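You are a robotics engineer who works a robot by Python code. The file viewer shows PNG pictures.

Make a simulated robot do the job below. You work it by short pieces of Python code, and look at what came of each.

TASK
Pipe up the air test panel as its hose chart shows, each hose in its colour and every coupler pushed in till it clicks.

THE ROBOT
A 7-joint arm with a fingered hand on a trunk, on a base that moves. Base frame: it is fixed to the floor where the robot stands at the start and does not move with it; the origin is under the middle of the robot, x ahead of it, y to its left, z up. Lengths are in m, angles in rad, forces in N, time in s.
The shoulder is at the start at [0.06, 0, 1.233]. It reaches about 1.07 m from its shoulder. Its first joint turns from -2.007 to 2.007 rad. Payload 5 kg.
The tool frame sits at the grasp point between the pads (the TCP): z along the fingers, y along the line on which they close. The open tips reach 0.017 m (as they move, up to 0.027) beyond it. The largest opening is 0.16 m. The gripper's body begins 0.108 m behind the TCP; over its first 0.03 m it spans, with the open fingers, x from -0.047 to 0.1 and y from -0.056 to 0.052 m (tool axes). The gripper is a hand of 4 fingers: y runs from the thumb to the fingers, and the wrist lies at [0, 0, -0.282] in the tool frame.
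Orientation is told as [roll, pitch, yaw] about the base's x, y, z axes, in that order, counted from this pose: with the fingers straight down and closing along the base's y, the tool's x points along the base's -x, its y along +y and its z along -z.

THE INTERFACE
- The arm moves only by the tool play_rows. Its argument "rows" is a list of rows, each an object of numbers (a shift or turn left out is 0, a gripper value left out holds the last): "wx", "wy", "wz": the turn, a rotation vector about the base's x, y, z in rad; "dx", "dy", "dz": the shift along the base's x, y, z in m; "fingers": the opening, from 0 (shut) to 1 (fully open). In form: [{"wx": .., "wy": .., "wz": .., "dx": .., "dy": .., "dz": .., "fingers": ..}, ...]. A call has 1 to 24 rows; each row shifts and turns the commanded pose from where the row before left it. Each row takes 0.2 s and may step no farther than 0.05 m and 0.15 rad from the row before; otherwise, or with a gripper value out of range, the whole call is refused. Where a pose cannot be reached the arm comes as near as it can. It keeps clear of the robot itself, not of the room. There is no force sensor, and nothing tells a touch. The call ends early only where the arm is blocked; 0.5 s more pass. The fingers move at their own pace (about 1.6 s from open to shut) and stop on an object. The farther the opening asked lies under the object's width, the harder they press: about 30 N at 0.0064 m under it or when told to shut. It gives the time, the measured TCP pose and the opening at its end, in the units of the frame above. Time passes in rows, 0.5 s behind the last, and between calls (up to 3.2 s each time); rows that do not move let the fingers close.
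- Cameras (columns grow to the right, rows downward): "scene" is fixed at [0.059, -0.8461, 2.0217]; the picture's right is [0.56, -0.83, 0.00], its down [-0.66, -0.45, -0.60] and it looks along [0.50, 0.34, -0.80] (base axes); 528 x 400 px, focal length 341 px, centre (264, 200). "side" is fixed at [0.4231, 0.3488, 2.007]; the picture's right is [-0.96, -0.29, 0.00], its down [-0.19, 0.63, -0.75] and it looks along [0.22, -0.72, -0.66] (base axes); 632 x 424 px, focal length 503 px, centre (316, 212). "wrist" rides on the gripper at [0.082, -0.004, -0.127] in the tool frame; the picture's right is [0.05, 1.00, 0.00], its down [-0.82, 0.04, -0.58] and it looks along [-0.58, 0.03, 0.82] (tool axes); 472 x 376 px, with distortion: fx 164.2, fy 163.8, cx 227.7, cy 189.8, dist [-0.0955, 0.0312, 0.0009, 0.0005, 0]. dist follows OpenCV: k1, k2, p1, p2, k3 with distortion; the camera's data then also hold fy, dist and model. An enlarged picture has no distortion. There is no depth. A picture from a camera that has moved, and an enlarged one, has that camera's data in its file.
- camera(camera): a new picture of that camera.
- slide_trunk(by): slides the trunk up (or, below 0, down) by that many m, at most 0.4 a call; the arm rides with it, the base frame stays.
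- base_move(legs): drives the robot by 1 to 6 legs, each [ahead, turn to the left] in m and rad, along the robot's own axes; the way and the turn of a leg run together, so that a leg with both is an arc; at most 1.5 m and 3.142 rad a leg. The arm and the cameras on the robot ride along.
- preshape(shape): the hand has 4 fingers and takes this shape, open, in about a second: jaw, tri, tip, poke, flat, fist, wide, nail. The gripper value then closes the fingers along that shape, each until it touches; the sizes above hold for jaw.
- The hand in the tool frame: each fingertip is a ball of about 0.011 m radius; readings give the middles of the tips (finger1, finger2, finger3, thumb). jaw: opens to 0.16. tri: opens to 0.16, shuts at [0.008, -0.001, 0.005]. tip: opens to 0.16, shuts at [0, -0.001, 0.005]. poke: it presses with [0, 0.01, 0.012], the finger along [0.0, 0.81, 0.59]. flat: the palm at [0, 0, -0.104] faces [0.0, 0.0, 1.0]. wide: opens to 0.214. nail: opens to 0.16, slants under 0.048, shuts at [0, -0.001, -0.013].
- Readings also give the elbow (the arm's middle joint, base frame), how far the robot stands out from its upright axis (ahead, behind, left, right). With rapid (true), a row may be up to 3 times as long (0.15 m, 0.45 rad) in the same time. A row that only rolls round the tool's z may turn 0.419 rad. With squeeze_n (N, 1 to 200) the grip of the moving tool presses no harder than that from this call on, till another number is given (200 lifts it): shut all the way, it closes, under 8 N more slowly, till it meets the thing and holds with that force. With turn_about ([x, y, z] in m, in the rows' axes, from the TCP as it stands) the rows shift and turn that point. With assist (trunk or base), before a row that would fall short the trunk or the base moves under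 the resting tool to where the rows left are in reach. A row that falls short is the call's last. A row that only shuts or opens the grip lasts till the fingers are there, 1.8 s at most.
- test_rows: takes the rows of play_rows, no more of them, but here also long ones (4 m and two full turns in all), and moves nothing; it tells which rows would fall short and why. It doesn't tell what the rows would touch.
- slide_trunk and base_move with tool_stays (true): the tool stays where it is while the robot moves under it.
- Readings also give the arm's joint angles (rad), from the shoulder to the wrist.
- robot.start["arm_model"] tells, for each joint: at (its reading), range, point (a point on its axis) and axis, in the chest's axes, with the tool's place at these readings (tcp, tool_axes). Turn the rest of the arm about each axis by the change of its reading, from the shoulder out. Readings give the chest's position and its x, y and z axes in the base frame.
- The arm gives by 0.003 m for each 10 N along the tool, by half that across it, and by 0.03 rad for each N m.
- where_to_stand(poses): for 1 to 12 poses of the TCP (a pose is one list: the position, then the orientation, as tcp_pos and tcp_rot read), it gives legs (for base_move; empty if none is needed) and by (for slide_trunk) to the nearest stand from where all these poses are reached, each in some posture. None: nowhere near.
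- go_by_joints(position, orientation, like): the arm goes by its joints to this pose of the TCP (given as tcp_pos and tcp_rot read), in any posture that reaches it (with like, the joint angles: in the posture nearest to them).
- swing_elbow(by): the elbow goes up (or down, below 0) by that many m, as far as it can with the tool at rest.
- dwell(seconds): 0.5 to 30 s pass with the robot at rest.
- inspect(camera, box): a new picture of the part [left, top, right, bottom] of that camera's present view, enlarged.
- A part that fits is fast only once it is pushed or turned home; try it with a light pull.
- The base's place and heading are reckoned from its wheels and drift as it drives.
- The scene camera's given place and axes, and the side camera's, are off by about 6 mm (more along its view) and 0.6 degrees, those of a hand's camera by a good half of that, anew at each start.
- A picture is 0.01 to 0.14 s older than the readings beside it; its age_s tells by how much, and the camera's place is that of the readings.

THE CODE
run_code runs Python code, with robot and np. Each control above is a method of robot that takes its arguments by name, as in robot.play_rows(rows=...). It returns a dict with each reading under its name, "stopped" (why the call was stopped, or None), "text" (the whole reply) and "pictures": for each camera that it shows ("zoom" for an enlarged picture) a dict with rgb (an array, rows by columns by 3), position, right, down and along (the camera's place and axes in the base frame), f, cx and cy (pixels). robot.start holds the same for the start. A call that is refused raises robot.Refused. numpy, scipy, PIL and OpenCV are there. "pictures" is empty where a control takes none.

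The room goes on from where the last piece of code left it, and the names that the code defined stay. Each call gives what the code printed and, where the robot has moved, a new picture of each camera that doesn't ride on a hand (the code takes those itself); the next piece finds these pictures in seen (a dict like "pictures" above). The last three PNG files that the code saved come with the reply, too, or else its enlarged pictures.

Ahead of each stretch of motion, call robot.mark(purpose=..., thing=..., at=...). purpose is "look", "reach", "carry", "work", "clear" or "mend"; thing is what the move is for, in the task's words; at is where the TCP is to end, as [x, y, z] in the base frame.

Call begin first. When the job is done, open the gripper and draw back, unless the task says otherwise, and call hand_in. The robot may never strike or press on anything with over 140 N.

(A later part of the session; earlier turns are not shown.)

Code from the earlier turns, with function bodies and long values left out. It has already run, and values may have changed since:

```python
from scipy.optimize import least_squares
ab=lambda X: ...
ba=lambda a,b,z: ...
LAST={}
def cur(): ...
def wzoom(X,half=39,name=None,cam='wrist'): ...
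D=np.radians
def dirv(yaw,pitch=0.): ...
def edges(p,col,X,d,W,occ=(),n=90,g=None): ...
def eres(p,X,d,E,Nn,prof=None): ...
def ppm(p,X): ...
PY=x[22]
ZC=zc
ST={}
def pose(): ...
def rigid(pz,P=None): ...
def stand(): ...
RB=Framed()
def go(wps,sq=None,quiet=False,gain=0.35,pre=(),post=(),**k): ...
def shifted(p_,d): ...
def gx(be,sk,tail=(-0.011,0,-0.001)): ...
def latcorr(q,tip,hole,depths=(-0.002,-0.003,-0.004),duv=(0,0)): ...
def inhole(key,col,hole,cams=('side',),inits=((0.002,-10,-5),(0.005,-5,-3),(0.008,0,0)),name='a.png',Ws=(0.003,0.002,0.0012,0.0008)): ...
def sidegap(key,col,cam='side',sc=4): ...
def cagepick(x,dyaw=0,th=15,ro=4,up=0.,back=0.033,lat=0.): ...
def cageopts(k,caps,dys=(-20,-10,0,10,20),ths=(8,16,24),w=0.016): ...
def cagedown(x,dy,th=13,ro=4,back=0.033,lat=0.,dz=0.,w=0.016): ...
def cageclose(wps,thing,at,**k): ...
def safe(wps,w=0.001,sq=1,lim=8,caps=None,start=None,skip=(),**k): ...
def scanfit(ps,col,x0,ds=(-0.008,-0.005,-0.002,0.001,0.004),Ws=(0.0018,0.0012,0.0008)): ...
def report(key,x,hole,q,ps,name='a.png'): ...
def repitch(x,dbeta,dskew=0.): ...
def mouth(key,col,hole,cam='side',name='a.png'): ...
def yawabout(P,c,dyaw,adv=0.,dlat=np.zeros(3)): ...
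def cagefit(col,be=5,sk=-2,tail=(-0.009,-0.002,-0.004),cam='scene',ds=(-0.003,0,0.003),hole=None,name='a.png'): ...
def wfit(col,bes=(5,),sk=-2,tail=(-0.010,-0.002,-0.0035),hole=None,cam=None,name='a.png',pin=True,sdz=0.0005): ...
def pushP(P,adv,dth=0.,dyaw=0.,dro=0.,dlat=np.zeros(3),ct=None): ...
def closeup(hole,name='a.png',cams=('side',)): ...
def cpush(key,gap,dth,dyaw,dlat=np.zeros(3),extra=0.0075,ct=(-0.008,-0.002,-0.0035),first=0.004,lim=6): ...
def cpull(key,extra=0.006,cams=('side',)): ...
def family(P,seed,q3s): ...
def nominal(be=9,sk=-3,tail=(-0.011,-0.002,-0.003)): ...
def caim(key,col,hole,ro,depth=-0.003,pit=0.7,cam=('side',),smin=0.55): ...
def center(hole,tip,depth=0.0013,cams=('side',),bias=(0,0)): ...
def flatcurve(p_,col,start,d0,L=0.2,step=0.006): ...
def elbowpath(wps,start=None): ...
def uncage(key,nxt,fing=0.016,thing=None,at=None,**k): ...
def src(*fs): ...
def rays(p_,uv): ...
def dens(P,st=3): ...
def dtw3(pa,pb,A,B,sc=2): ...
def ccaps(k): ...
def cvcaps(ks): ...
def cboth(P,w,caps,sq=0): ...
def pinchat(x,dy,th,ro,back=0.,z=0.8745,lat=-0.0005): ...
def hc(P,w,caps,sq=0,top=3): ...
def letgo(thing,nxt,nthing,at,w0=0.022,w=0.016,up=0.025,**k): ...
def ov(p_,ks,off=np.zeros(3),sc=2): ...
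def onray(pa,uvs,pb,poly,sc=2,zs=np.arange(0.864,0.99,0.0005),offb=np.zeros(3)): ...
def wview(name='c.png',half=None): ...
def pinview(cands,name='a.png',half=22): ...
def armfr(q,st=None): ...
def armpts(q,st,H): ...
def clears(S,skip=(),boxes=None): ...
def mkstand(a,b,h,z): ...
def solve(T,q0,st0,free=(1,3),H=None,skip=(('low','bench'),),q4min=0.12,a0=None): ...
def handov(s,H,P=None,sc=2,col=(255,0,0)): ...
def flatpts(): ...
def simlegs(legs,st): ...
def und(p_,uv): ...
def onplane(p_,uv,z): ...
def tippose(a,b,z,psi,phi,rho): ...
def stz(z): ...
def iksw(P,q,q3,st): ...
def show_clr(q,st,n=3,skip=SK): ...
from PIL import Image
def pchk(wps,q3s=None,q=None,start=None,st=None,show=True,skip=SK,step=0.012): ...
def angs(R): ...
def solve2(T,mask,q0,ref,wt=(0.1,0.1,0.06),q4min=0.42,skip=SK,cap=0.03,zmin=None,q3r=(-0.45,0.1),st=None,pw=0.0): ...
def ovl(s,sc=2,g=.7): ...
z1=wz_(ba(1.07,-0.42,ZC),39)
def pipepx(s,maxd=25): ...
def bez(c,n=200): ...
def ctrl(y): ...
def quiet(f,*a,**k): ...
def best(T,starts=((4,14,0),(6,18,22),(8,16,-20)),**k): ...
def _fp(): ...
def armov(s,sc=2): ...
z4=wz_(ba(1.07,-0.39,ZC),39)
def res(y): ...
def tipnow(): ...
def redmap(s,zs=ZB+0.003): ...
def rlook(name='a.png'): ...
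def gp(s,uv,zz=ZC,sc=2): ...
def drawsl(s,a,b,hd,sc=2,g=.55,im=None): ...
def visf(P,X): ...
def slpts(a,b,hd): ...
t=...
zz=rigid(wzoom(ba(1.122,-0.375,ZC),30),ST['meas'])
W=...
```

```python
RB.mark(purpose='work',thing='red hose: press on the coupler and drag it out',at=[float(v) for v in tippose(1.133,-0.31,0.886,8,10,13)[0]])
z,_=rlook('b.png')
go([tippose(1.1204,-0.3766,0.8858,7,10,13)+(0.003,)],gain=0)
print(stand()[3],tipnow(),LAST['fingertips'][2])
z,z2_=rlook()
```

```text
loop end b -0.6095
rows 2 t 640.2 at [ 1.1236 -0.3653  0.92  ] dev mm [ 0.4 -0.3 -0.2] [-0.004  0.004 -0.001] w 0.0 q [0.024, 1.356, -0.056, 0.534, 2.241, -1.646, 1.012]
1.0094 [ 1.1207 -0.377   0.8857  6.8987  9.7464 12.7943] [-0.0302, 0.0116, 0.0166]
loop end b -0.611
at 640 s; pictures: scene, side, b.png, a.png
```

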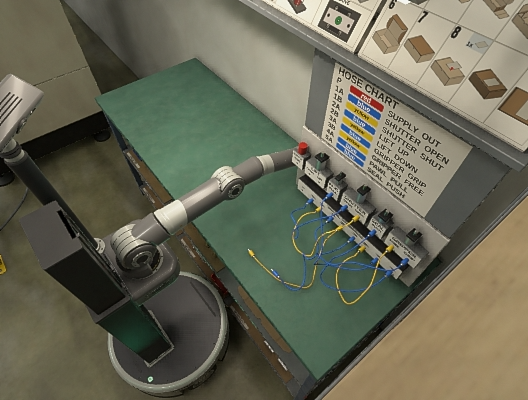

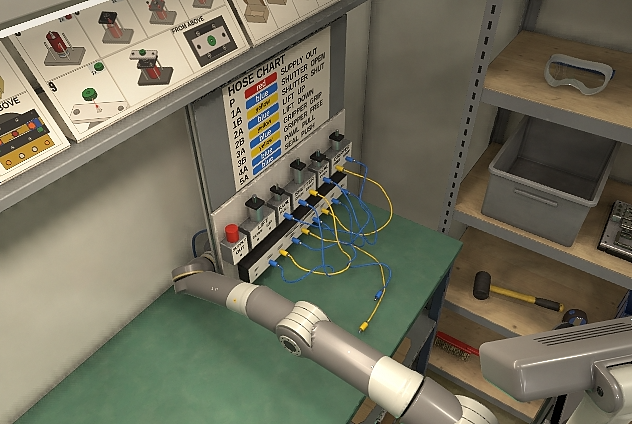

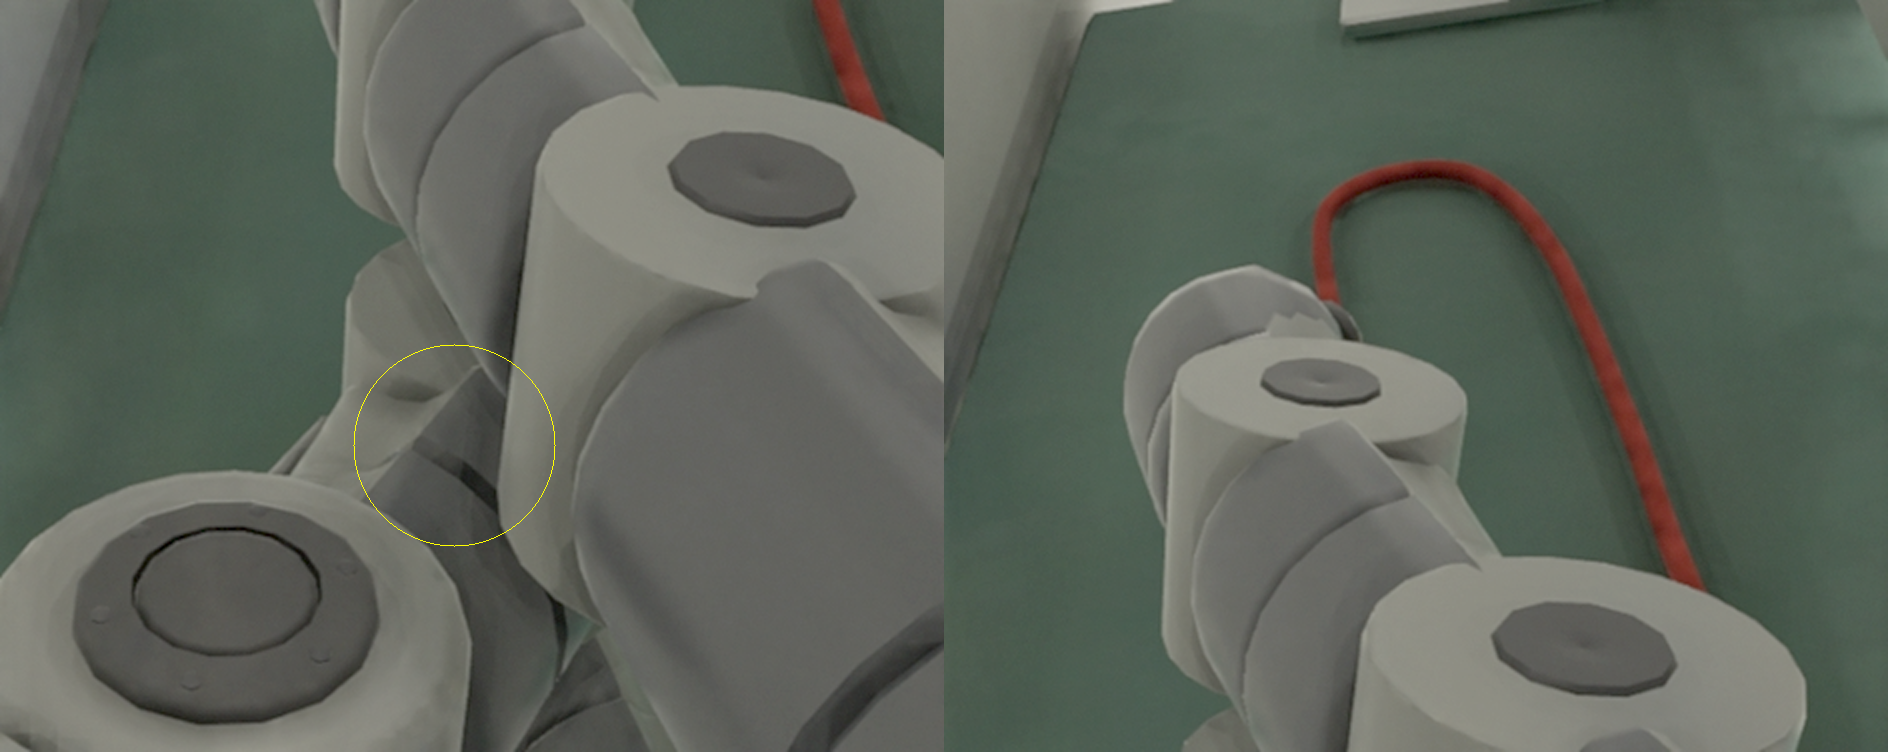

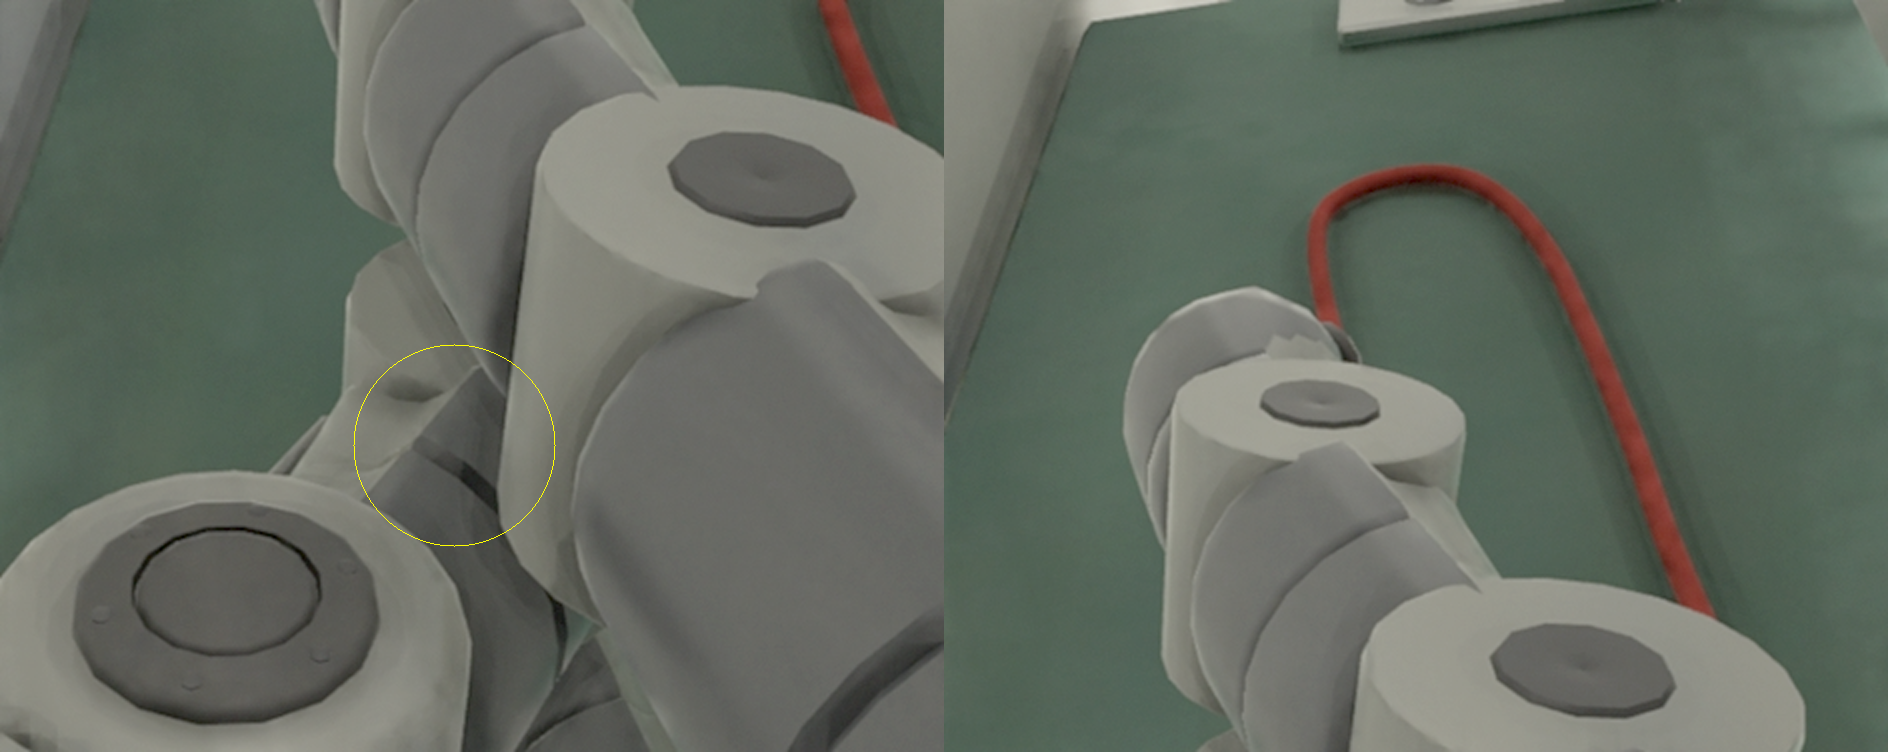

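```python
go([tippose(1.1204,-0.3766,0.8838,7,10,13)+(0.003,)],gain=0)
print(stand()[3],tipnow(),LAST['fingertips'][2],cur()[0][2]-pose()[0][2])
```

```text
rows 1 t 640.6 at [ 1.1236 -0.3653  0.918 ] dev mm [ 0.1 -0.9  0.5] [-0.003  0.004 -0.003] w 0.0 q [0.024, 1.354, -0.058, 0.541, 2.239, -1.644, 1.016]
1.0094 [ 1.1204 -0.3776  0.8844  6.8249  9.8051 12.8242] [-0.0302, 0.0116, 0.0166] 0.00046063533617679564
at 641 s; pictures: scene, side
```

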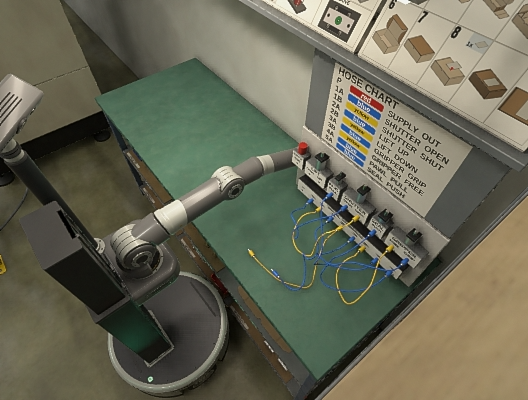

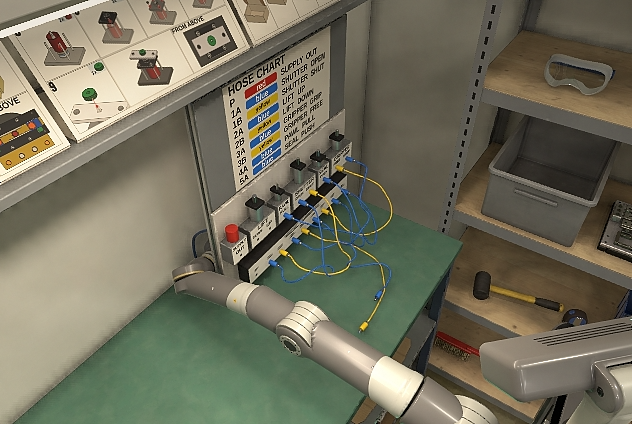

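```python
W=[tippose(1.1248,-0.3516,0.8838,7,10,13)+(0.006,)]
pchk(W,step=0.005,show=False)
go(W,gain=0)
print(stand()[3],tipnow(),LAST['fingertips'][2],show_clr(np.array(LAST['joint angles']),stand(),4))
z,z2_=rlook()
```

```text
min [ 1.123 -0.364  0.884] [(9, 'block', 'bench'), (16, 'lowk', 'bench')]
rows 6 t 642.2 at [ 1.128  -0.3403  0.918 ] dev mm [-0.5 -0.2  0.1] [-0.002  0.004 -0.001] w 0.0 q [-0.002, 1.386, -0.042, 0.478, 2.262, -1.696, 1.012]
1.0094 [ 1.1242 -0.3519  0.8839  6.9385  9.8495 12.8126] [-0.0302, 0.0116, 0.0166] [(9, 'block', 'bench'), (12, 'palm', 'post'), (14, 'block', 'foot'), (17, 'palm', 'pipe')]
loop end b -0.6072
at 642 s; pictures: scene, side, a.png
```

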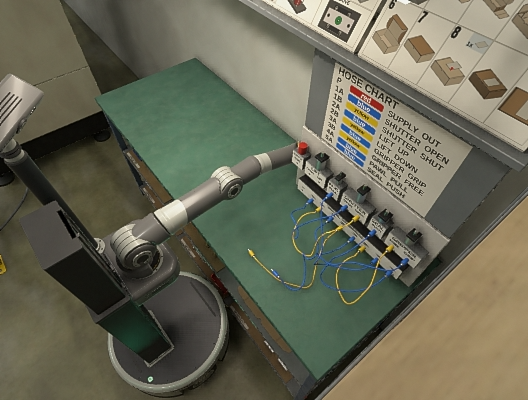

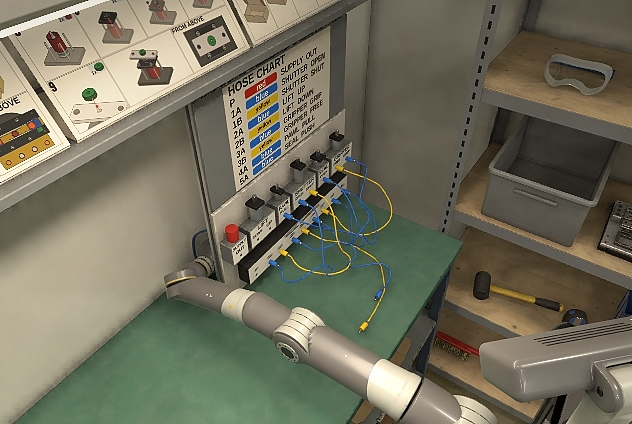

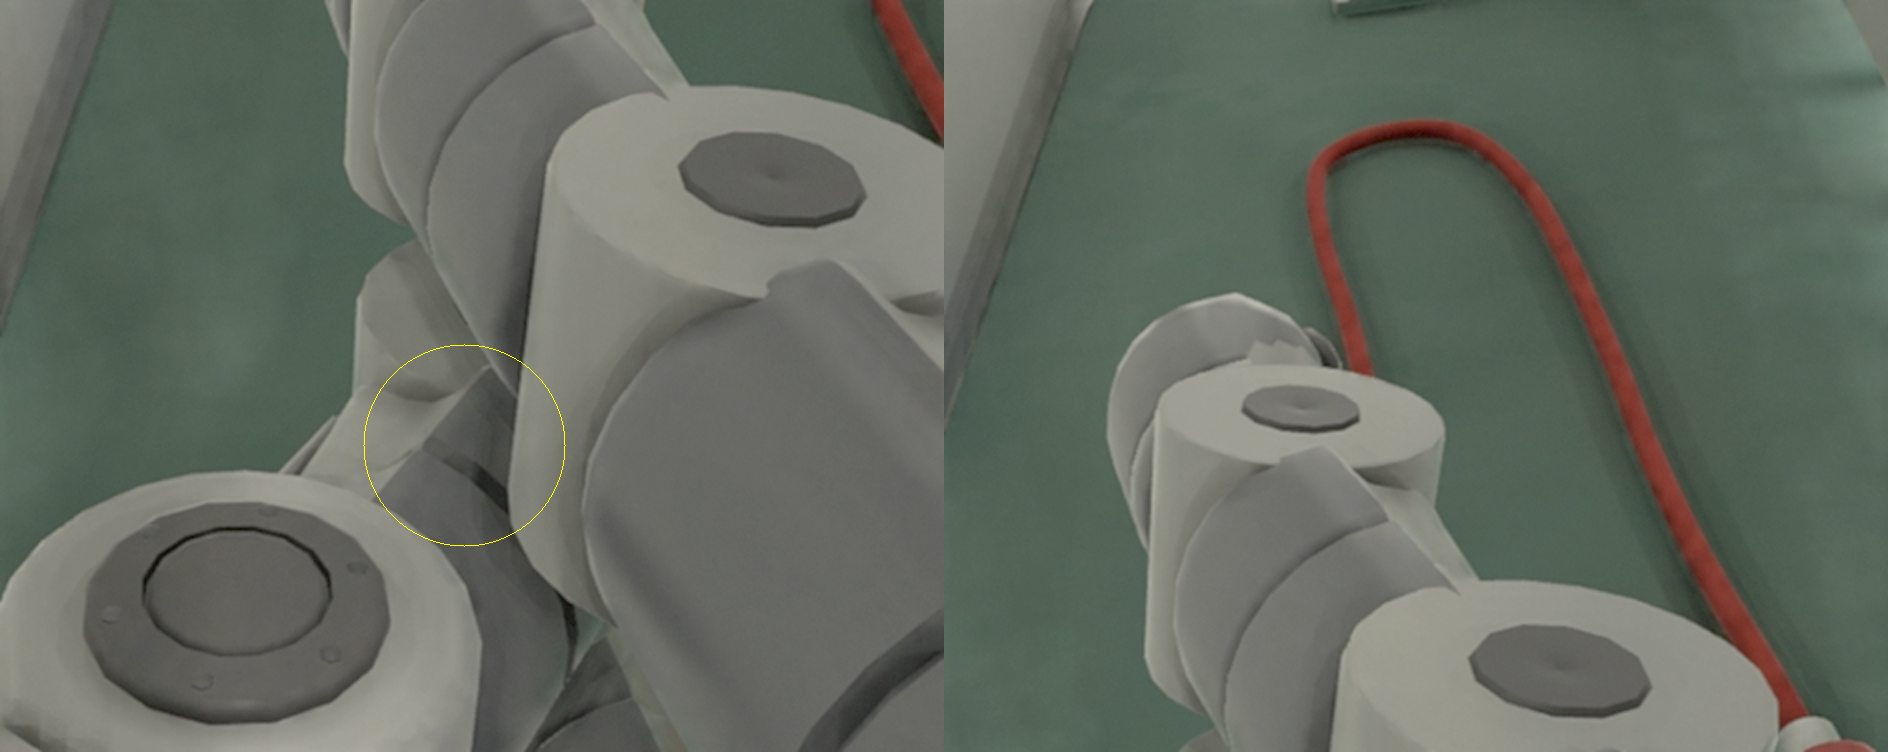

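```python
RB.mark(purpose='look',thing='red hose coupler',at=[float(v) for v in tippose(1.09,-0.35,0.88,-1,22,16)[0]])
P=redmap(z2_)
for b_ in np.arange(-0.58,-0.39,0.02):
    k=np.abs(P[:,1]-b_)<0.003;aa=P[k,0];print(round(b_,2),np.round(aa[aa>1.088].mean(),4) if (aa>1.088).any() else None,np.round(aa[aa<1.088].mean(),4) if (aa<1.088).any() else None)
q,t=solve2((1.089,-0.352,0.880),(1,1,1),np.array(LAST['joint angles']),np.array([-1,22,10.]),wt=(0.3,0.2,0.2),q4min=0.33,q3r=(-0.02,0.08),cap=0.022)
for a_ in(1.105,1.112,1.12): print(visf(tippose(*t),slpts(a_,-0.358,8)))
W=[tippose(1.122,-0.354,0.893,6.5,10,13)+(0.007,),tippose(1.094,-0.358,0.893,0,16,13)+(0.01,),tippose(*t)+(0.006,)]
pchk(W,step=0.004)
```

```text
-0.58 1.1136 1.0864
-0.56 1.1262 1.0821
-0.54 1.1231 1.0789
-0.52 1.1195 1.076
-0.5 1.1165 1.0734
-0.48 None 1.0713
-0.46 None 1.0691
-0.44 None 1.0662
-0.42 None 1.0624
-0.4 None 1.0585
clr 9.8 tip [ 1.089 -0.352  0.88 ] ang [-1.1 23.1 11.5] q [ 0.04  1.38 -0.02  0.33  2.57 -1.83  0.91] [(10, 'fore', 'plate'), (10, 'palm', 'post'), (15, 'palm', 'pipe'), (16, 'fore', 'post')]
0.225
0.45
0.6
[ 1.124 -0.353  0.887] [ 0.    1.39 -0.04  0.45  2.27 -1.7   1.  ] e0.0000 m0.42 [(13, 'block', 'bench'), (13, 'palm', 'pipe')]
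[ 1.123 -0.354  0.891] [ 0.    1.39 -0.04  0.46  2.27 -1.7   1.  ] e0.0000 m0.42 [(11, 'palm', 'pipe'), (14, 'palm', 'post')]
[ 1.12  -0.354  0.893] [ 0.01  1.38 -0.03  0.46  2.28 -1.71  1.  ] e0.0000 m0.42 [(10, 'palm', 'pipe'), (14, 'cam', 'pipe')]
[ 1.116 -0.355  0.893] [ 0.01  1.38 -0.02  0.45  2.3  -1.73  1.  ] e0.0000 m0.41 [(10, 'palm', 'pipe'), (14, 'palm', 'post')]
[ 1.112 -0.355  0.893] [ 0.01  1.38 -0.01  0.44  2.31 -1.75  0.99] e0.0000 m0.40 [(10, 'palm', 'pipe'), (13, 'palm', 'post')]
[ 1.108 -0.356  0.893] [ 0.02  1.38 -0.01  0.42  2.33 -1.77  0.99] e0.0000 m0.39 [(10, 'palm', 'pipe'), (13, 'palm', 'post')]
[ 1.104 -0.357  0.893] [ 0.02  1.38  0.    0.41  2.35 -1.79  0.99] e0.0000 m0.37 [(10, 'palm', 'pipe'), (13, 'palm', 'post')]
[ 1.1   -0.357  0.893] [ 0.03  1.39  0.01  0.39  2.37 -1.81  0.99] e0.0000 m0.36 [(10, 'palm', 'pipe'), (12, 'palm', 'post')]
[ 1.096 -0.358  0.893] [ 0.03  1.39  0.02  0.38  2.39 -1.83  0.99] e0.0000 m0.34 [(11, 'palm', 'pipe'), (12, 'palm', 'post')]
[ 1.093 -0.357  0.892] [ 0.04  1.39  0.04  0.37  2.41 -1.84  0.98] e0.0000 m0.33 [(11, 'palm', 'post'), (12, 'palm', 'pipe')]
[ 1.092 -0.356  0.888] [ 0.04  1.38  0.05  0.36  2.43 -1.84  0.96] e0.0000 m0.32 [(10, 'palm', 'post'), (13, 'palm', 'pipe')]
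[ 1.09  -0.354  0.884] [ 0.05  1.38  0.07  0.35  2.45 -1.85  0.95] e0.0000 m0.31 [(10, 'palm', 'post'), (12, 'fore', 'plate')]
[ 1.089 -0.352  0.88 ] [ 0.06  1.38  0.09  0.33  2.47 -1.85  0.92] e0.0000 m0.30 [(8, 'fore', 'plate'), (10, 'palm', 'post')]
[ 1.089 -0.352  0.88 ] [ 0.06  1.38  0.09  0.33  2.47 -1.85  0.92] e0.0000 m0.30 [(8, 'fore', 'plate'), (10, 'palm', 'post')]
min [ 1.089 -0.352  0.88 ] [(8, 'fore', 'plate'), (10, 'palm', 'post')]
at 642 s; pictures: none, as the robot has not moved
```

```python
go(W,wmax=0.05)
print(stand()[3],tipnow(),show_clr(np.array(LAST['joint angles']),stand(),4))
zz=rigid(wzoom(ba(1.118,-0.375,ZC),34),ST['meas']);Image.fromarray(drawsl(zz,1.1228,-0.3623,10)).save('a.png')
```

```text
rows 9 t 644.5 at [ 1.0943 -0.3495  0.9157] dev mm [-0.5 -0.7  0.1] [-0.005  0.002  0.004] w 0.0 q [0.058, 1.34, 0.086, 0.424, 2.454, -1.827, 0.958]
1.0094 [ 1.0885 -0.3529  0.8801 -0.8642 22.7908 11.4405] [(7, 'palm', 'post'), (10, 'fore', 'plate'), (13, 'flange', 'post'), (16, 'fore', 'supply')]
at 644 s; pictures: scene, side, a.png
```

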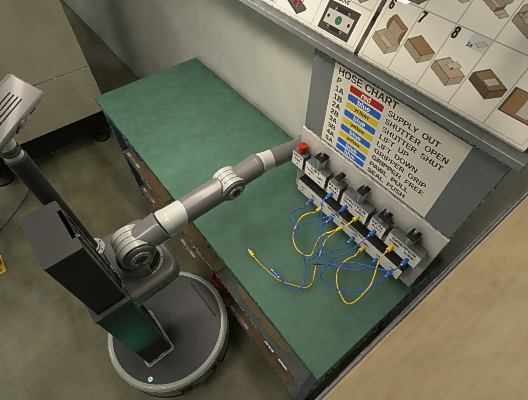

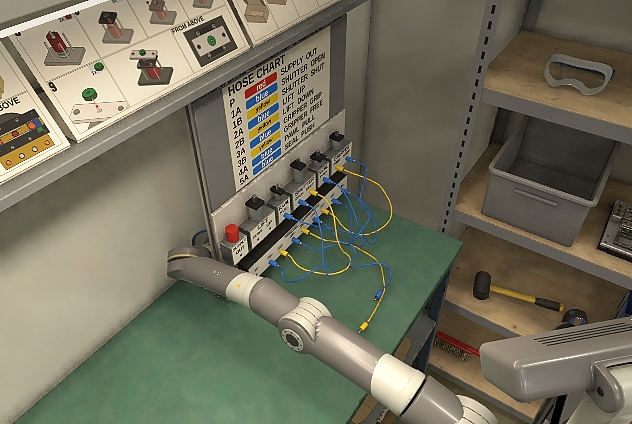

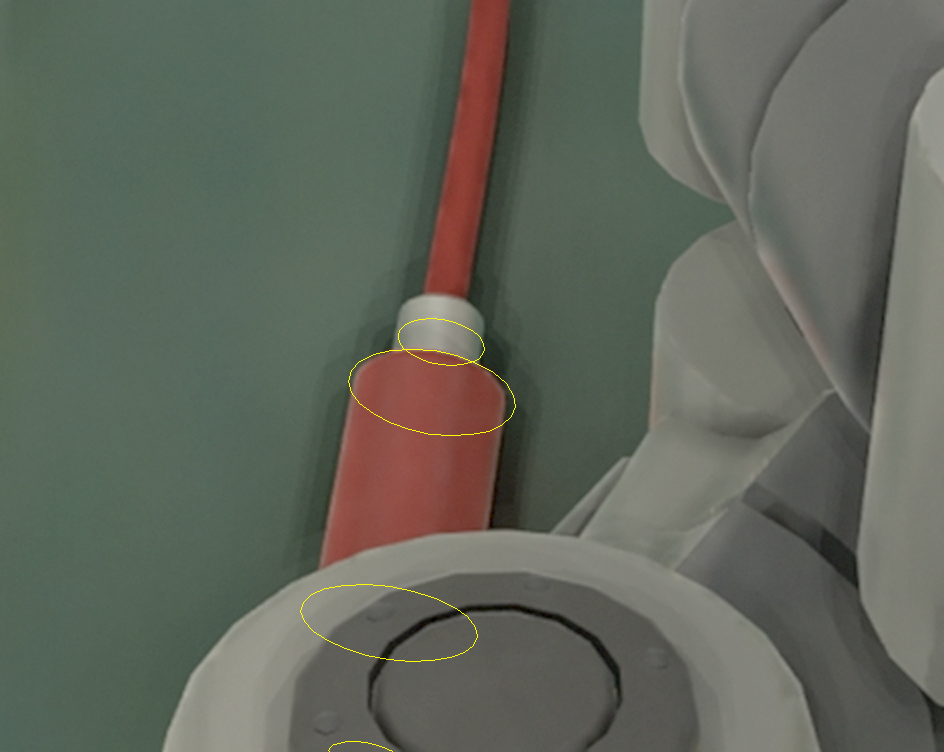

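```python
def rfit(s,a,b,hd,zfree=False,occ=None,col='r'):
    x=np.r_[ba(a,b,ZC),PY+D(90-hd)]
    for Wm in(0.002,0.001,0.0007):
        E,Nn=edges(s,col,x[:3],dirv(x[3]),max(3,Wm*ppm(s,x[:3])))
        if occ is not None: k=occ(E);E,Nn=E[k],Nn[k]
        r=least_squares(lambda y:np.r_[eres(s,y[:3],dirv(y[3]),E,Nn)+0.2,(y[2]-ZC)/(0.1 if zfree else 0.00002)],x,loss='soft_l1',f_scale=0.6,x_scale=[1e-3,1e-3,1e-3,.05]);x=r.x
    e=eres(s,x[:3],dirv(x[3]),E,Nn);print(np.round(ab(x[:3]),4),'heading',round(90-np.degrees(x[3]-PY),1),len(E),np.round(np.median(np.abs(e+0.2)),2));return x
for zf in(False,True): x=rfit(zz,1.1228,-0.3623,9,zf,lambda E:E[:,1]<258)
for zf in(False,True):
    x=rfit(z4,1.0877,-0.368,-8,zf);x=rfit(z4,1.0547,-0.374,-8,zf)
```

```text
[ 1.1226 -0.3625  0.8707] heading 6.6 47 0.96
[ 1.1215 -0.3587  0.8763] heading 10.0 46 0.48
[ 1.0876 -0.3671  0.8707] heading -9.6 79 0.45
[ 1.0547 -0.3722  0.8707] heading -7.4 78 0.62
[ 1.0875 -0.3687  0.8695] heading -9.0 78 0.42
[ 1.054  -0.3756  0.8685] heading -9.9 78 0.5
at 644 s; pictures: none, as the robot has not moved
```

```python
RB.mark(purpose='look',thing='bench height beside the red coupler',at=[float(v) for v in tippose(1.09,-0.353,0.871,-0.8,23,11)[0]])
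for z_ in(0.8735,0.8715,0.8695,0.868):
    go([tippose(1.090,-0.353,z_,-0.8,23,11)+(0.004,)],gain=0,quiet=True)
    d=ab(ST['dev'][0])*1000;print(z_,tipnow()[:3],np.round(d,1),np.round(ST['dev'][1],3),LAST['fingertips'][2],show_clr(np.array(LAST['joint angles']),stand(),2))
    if d[2]>1.0: break
```

```text
0.8735 [ 1.0894 -0.3538  0.8723] [-0.6 -0.8 -1.2] [ 0.001 -0.    -0.002] [-0.0302, 0.0116, 0.0166] [(8, 'palm', 'post'), (9, 'fore', 'plate')]
0.8715 [ 1.0897 -0.3535  0.8718] [-0.3 -0.5  0.3] [-0.001 -0.    -0.003] [-0.0302, 0.0116, 0.0166] [(9, 'fore', 'plate'), (9, 'palm', 'post')]
0.8695 [ 1.0882 -0.3528  0.8714] [-1.8  0.3  1.9] [-0.003  0.001 -0.004] [-0.0299, 0.0111, 0.0166] [(8, 'palm', 'post'), (9, 'lowk', 'bench')]
at 646 s; pictures: scene, side
```

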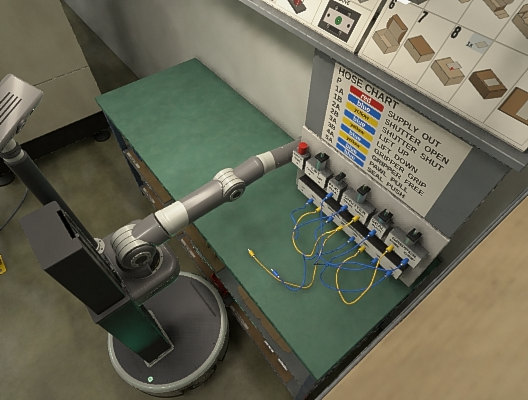

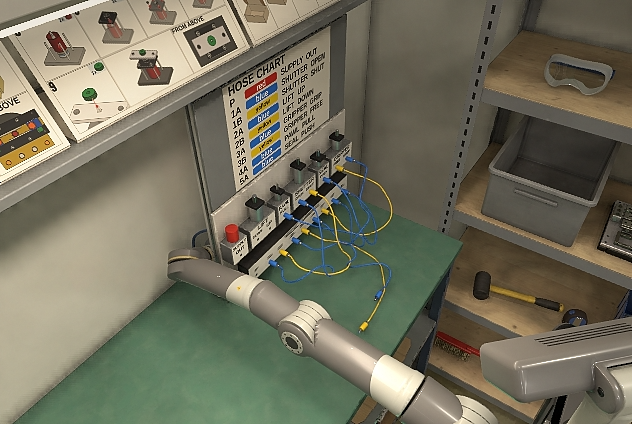

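```python
RB.mark(purpose='work',thing='red hose: press on the coupler and drag it out',at=[float(v) for v in tippose(1.133,-0.31,0.883,8,11,12)[0]])
W=[tippose(1.092,-0.355,0.881,-0.5,21,11)+(0.006,),tippose(1.102,-0.362,0.891,2,16,12)+(0.009,),tippose(1.117,-0.374,0.892,6,11,12)+(0.009,),tippose(1.1208,-0.376,0.8875,7,11,12)+(0.004,)]
pchk(W,step=0.005,show=False)
go(W,wmax=0.05,gain=0.2);print(tipnow())
for z_ in(0.8835,0.882,0.8805,0.879):
    go([tippose(1.1208,-0.376,z_,7,11,12)+(0.004,)],gain=0,quiet=True)
    d=ab(ST['dev'][0])*1000;print(z_,tipnow()[:3],np.round(d,1),np.round(ST['dev'][1],3),LAST['fingertips'][2],show_clr(np.array(LAST['joint angles']),stand(),2))
    if d[2]>0.9 or LAST['fingertips'][2][0]>-0.0301: break
z,z2_=rlook()
```

```text
min [ 1.091 -0.354  0.874] [(9, 'fore', 'plate'), (11, 'palm', 'post')]
rows 10 t 648.6 at [ 1.1245 -0.3654  0.922 ] dev mm [-0.4 -1.   0.8] [ 0.005  0.004 -0.001] w 0.0 q [0.035, 1.342, -0.026, 0.539, 2.238, -1.644, 0.981]
[ 1.1202 -0.3769  0.8883  6.8844 11.2178 11.7034]
0.8835 [ 1.1204 -0.3748  0.8842] [-0.5  1.2  0.6] [-0.003 -0.001 -0.002] [-0.0299, 0.0109, 0.0178] [(11, 'block', 'bench'), (12, 'fore', 'plate')]
loop end b -0.6091
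at 649 s; pictures: scene, side, a.png
```

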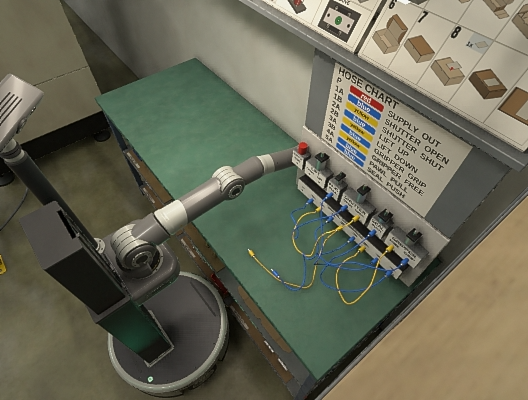

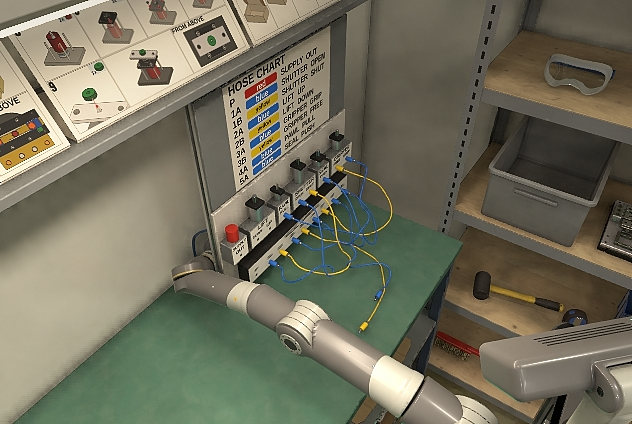

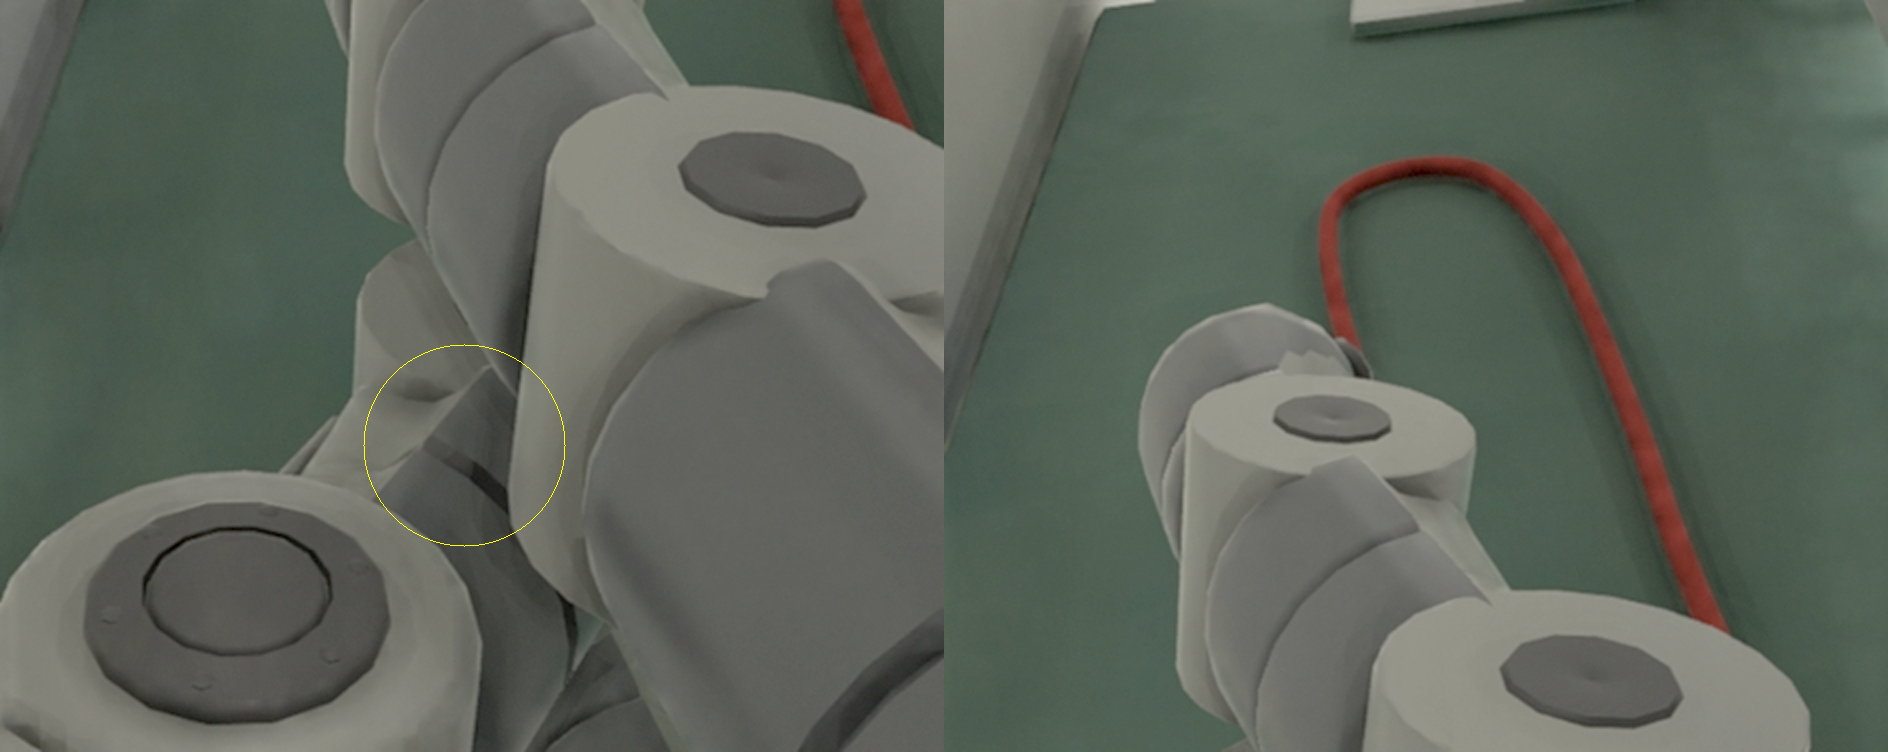

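```python
for z_ in(0.882,0.8805,0.879):
    go([tippose(1.1208,-0.376,z_,7,11,12)+(0.004,)],gain=0,quiet=True)
    d=ab(ST['dev'][0])*1000;print(z_,tipnow()[:3],np.round(d,1),np.round(ST['dev'][1],3),LAST['fingertips'][2],show_clr(np.array(LAST['joint angles']),stand(),2))
    if d[2]>1.1: break
z,z2_=rlook()
```

```text
0.882 [ 1.1208 -0.3757  0.8836] [-0.1  0.4  1.6] [-0.003 -0.001 -0.   ] [-0.0299, 0.0109, 0.0178] [(10, 'block', 'bench'), (12, 'fore', 'plate')]
loop end b -0.6102
at 650 s; pictures: scene, side, a.png
```

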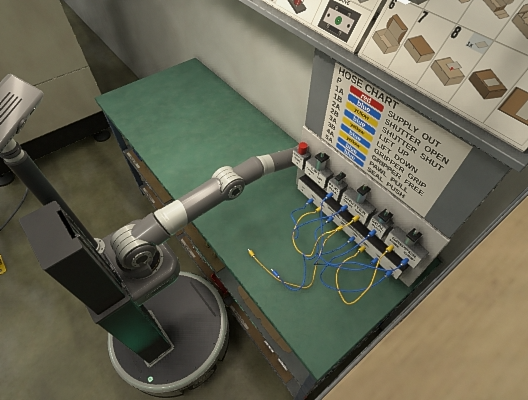

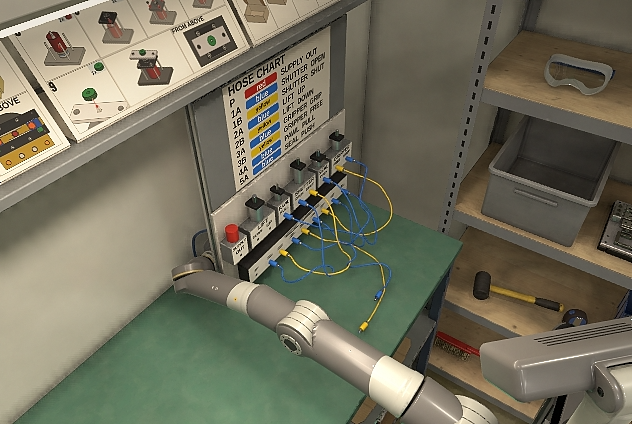

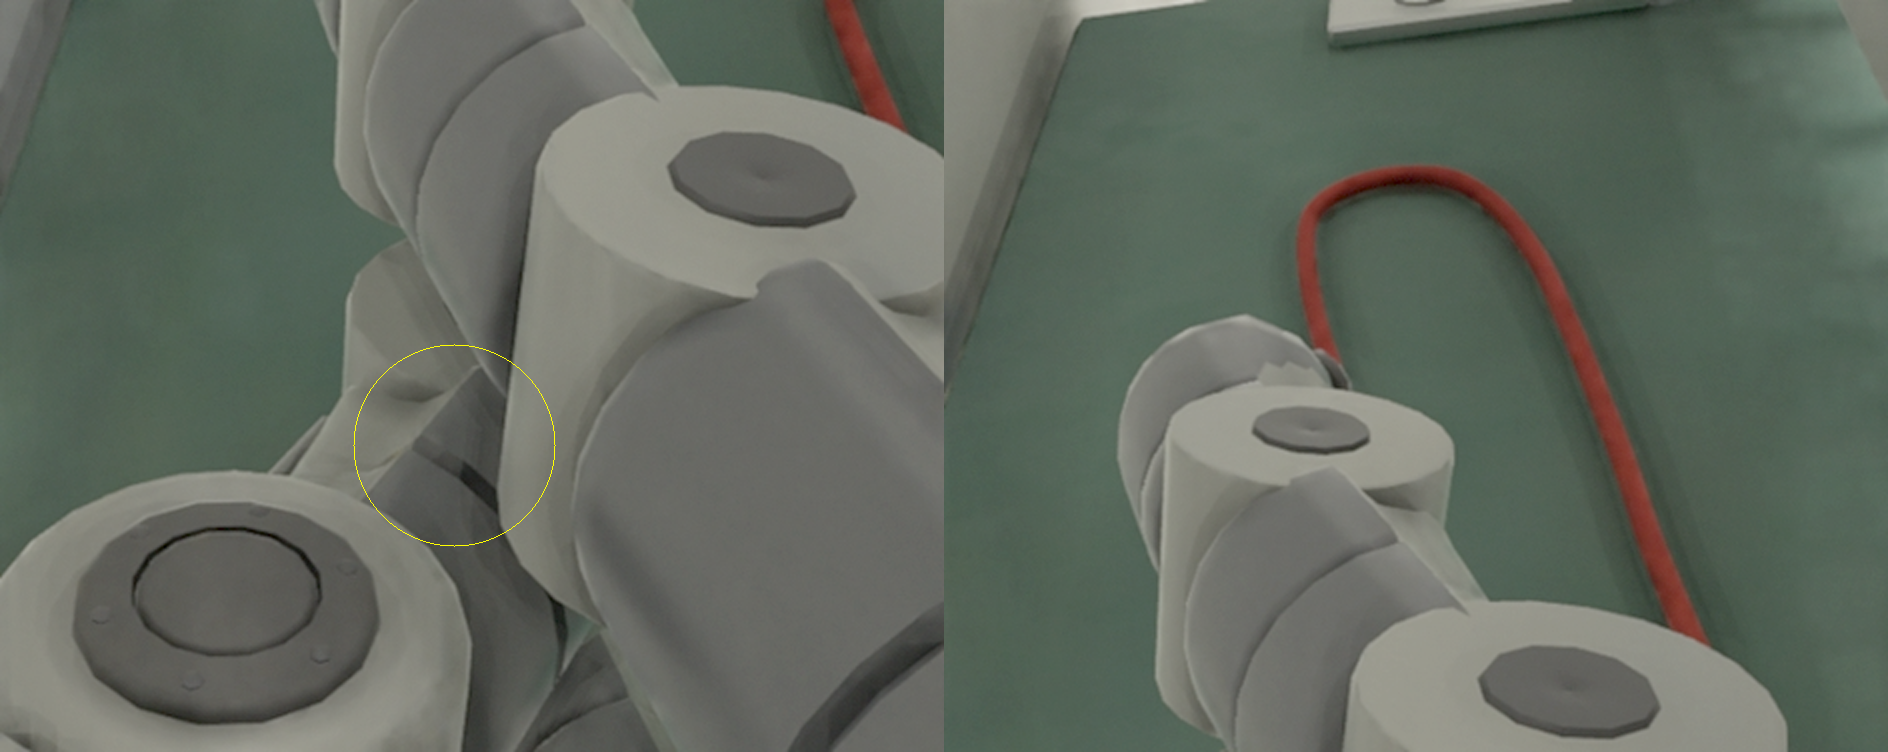

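```python
W=[tippose(1.1208+0.0042,-0.351,0.882,7,11,12)+(0.005,)]
go(W,gain=0)
print(stand()[3],tipnow(),LAST['fingertips'][2],show_clr(np.array(LAST['joint angles']),stand(),4))
z,z2_=rlook()
```

```text
rows 7 t 651.8 at [ 1.1288 -0.3402  0.9163] dev mm [0.4 0.3 0.5] [-0.003 -0.002 -0.   ] w 0.0 q [0.005, 1.395, -0.014, 0.452, 2.255, -1.698, 0.983]
1.0094 [ 1.1255 -0.3508  0.8825  6.9998 10.8193 12.1302] [-0.0304, 0.0104, 0.0179] [(9, 'block', 'bench'), (13, 'block', 'foot'), (13, 'palm', 'post'), (15, 'palm', 'pipe')]
loop end b -0.5928
at 652 s; pictures: scene, side, a.png
```

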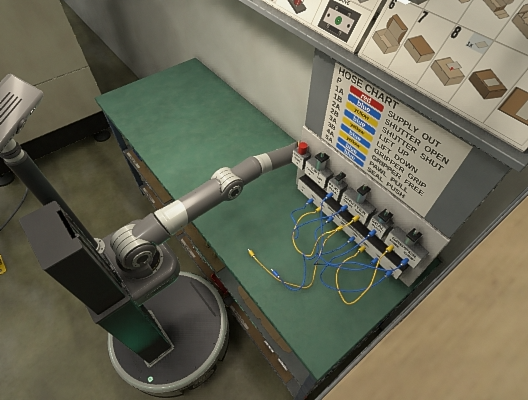

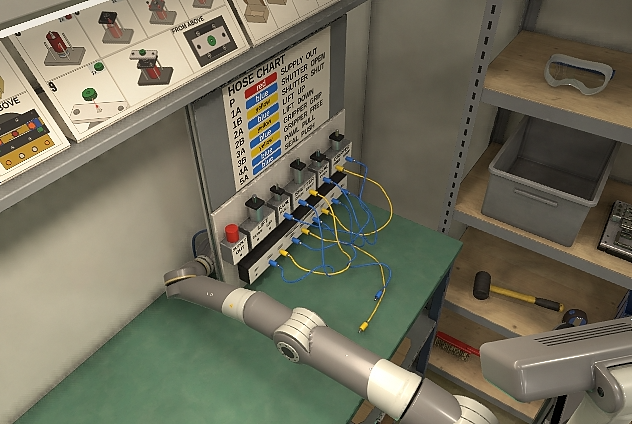

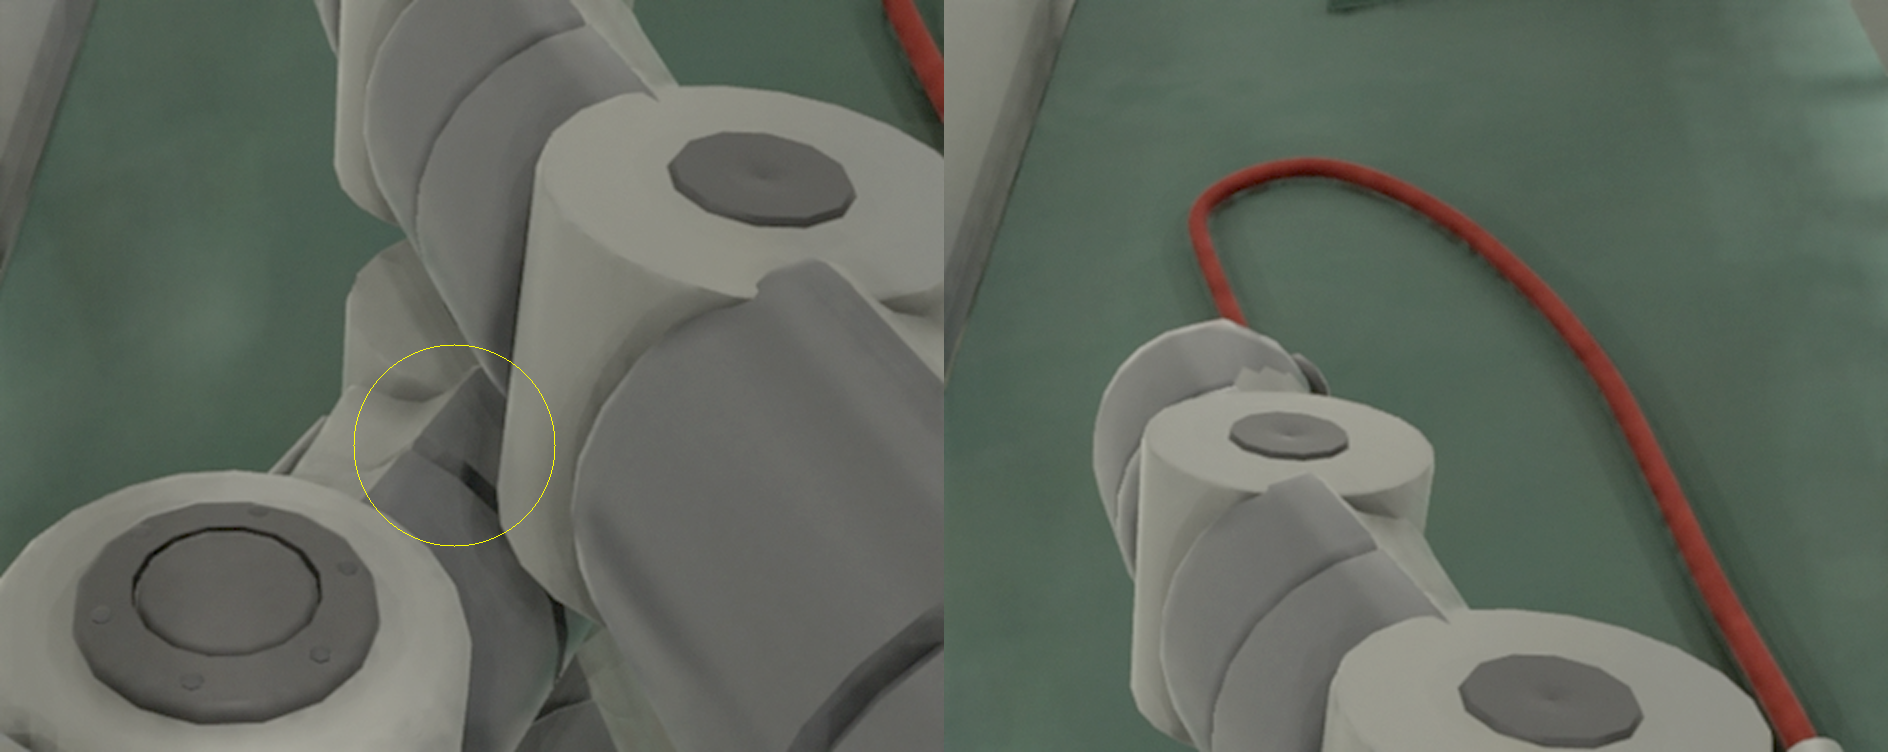

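```python
from scipy.sparse import coo_matrix
from scipy.sparse.csgraph import dijkstra
from scipy.spatial import cKDTree
def htrace(P,start):
    P=np.unique(np.round(P/0.0008),axis=0)*0.0008;T=cKDTree(P);pr=T.query_pairs(0.004,output_type='ndarray');d=np.linalg.norm(P[pr[:,0]]-P[pr[:,1]],axis=1)
    g=dijkstra(coo_matrix((d,(pr[:,0],pr[:,1])),shape=(len(P),)*2),directed=False,indices=T.query(start)[1]);ok=np.isfinite(g)
    C=np.array([P[ok&(g>=s)&(g<s+0.008)].mean(0) for s in np.arange(0,g[ok].max()-0.004,0.008)]);return C
def hlen(C,b0):
    i=np.argmax(C[:,1]<b0);f=(b0-C[i-1,1])/(C[i,1]-C[i-1,1]);C=np.r_[[C[i-1]+f*(C[i]-C[i-1])],C[i:]];return C,np.r_[0,np.cumsum(np.linalg.norm(np.diff(C,axis=0),axis=1))]
C0,s0=hlen(htrace(redmap(z1),(1.060,-0.405)),-0.42)
j=np.nonzero((C0[:,0]>1.09)&(C0[:,1]<-0.43))[0][-1];print('orig: from R1 leg b=-0.42 to',C0[j],s0[j],' rear face of R2 at',s0[j]+np.linalg.norm(C0[j]-[1.0915,-0.3785]))
LR=s0[j]+np.linalg.norm(C0[j]-[1.0915,-0.3785])
C1,s1_=hlen(htrace(redmap(z2_),(1.058,-0.40)),-0.42);print(np.round(C1[::3],3),C1[-1],s1_[-1],'left',LR-s1_[-1],'to tip',np.linalg.norm(C1[-1]-tipnow()[:2]))
```

```text
orig: from R1 leg b=-0.42 to [ 1.1017 -0.4352] 0.3880866081652657  rear face of R2 at 0.4456804477706769
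[[ 1.062 -0.42 ]
 [ 1.066 -0.443]
 [ 1.07  -0.467]
 [ 1.074 -0.49 ]
 [ 1.08  -0.513]
 [ 1.089 -0.536]
 [ 1.099 -0.558]
 [ 1.113 -0.578]
 [ 1.135 -0.59 ]
 [ 1.151 -0.568]
 [ 1.145 -0.544]] [ 1.1412 -0.5284] 0.26425833579796426 left 0.18142211197271263 to tip 0.17830927672356375
at 652 s; pictures: none, as the robot has not moved
```

```python
def left(z2_):
    C1,s1_=hlen(htrace(redmap(z2_),(1.058,-0.40)),-0.42);t=tipnow();print('last',np.round(C1[-1],3),'R1 leg',np.round(C1[0],3),'lag mm',round(1000*(np.linalg.norm(C1[-1]-t[:2])-(LR-s1_[-1])),1));return C1
W=[tippose(1.1252,-0.349,0.881,7,11,12)+(0.004,),tippose(1.1275,-0.326,0.881,7.3,11.5,12)+(0.006,)]
pchk(W,step=0.005,show=False)
go(W,gain=0)
print(stand()[3],tipnow(),LAST['fingertips'][2],show_clr(np.array(LAST['joint angles']),stand(),4))
z,z2_=rlook();C1=left(z2_)
```

```text
min [ 1.128 -0.326  0.881] [(7, 'palm', 'post'), (9, 'cam', 'pipe')]
rows 6 t 653.5 at [ 1.1313 -0.3155  0.9154] dev mm [-0.8 -1.3  1.3] [-0.004  0.007  0.003] w 0.0 q [-0.021, 1.405, 0.003, 0.429, 2.269, -1.733, 0.979]
1.0094 [ 1.1265 -0.3275  0.8823  7.3802 11.2103 11.6283] [-0.0299, 0.0183, 0.0158] [(6, 'palm', 'post'), (8, 'block', 'foot'), (9, 'block', 'bench'), (10, 'cam', 'pipe')]
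loop end b -0.5917
last [ 1.131 -0.488] R1 leg [ 1.06 -0.42] lag mm 20.4
at 654 s; pictures: scene, side, a.png
```

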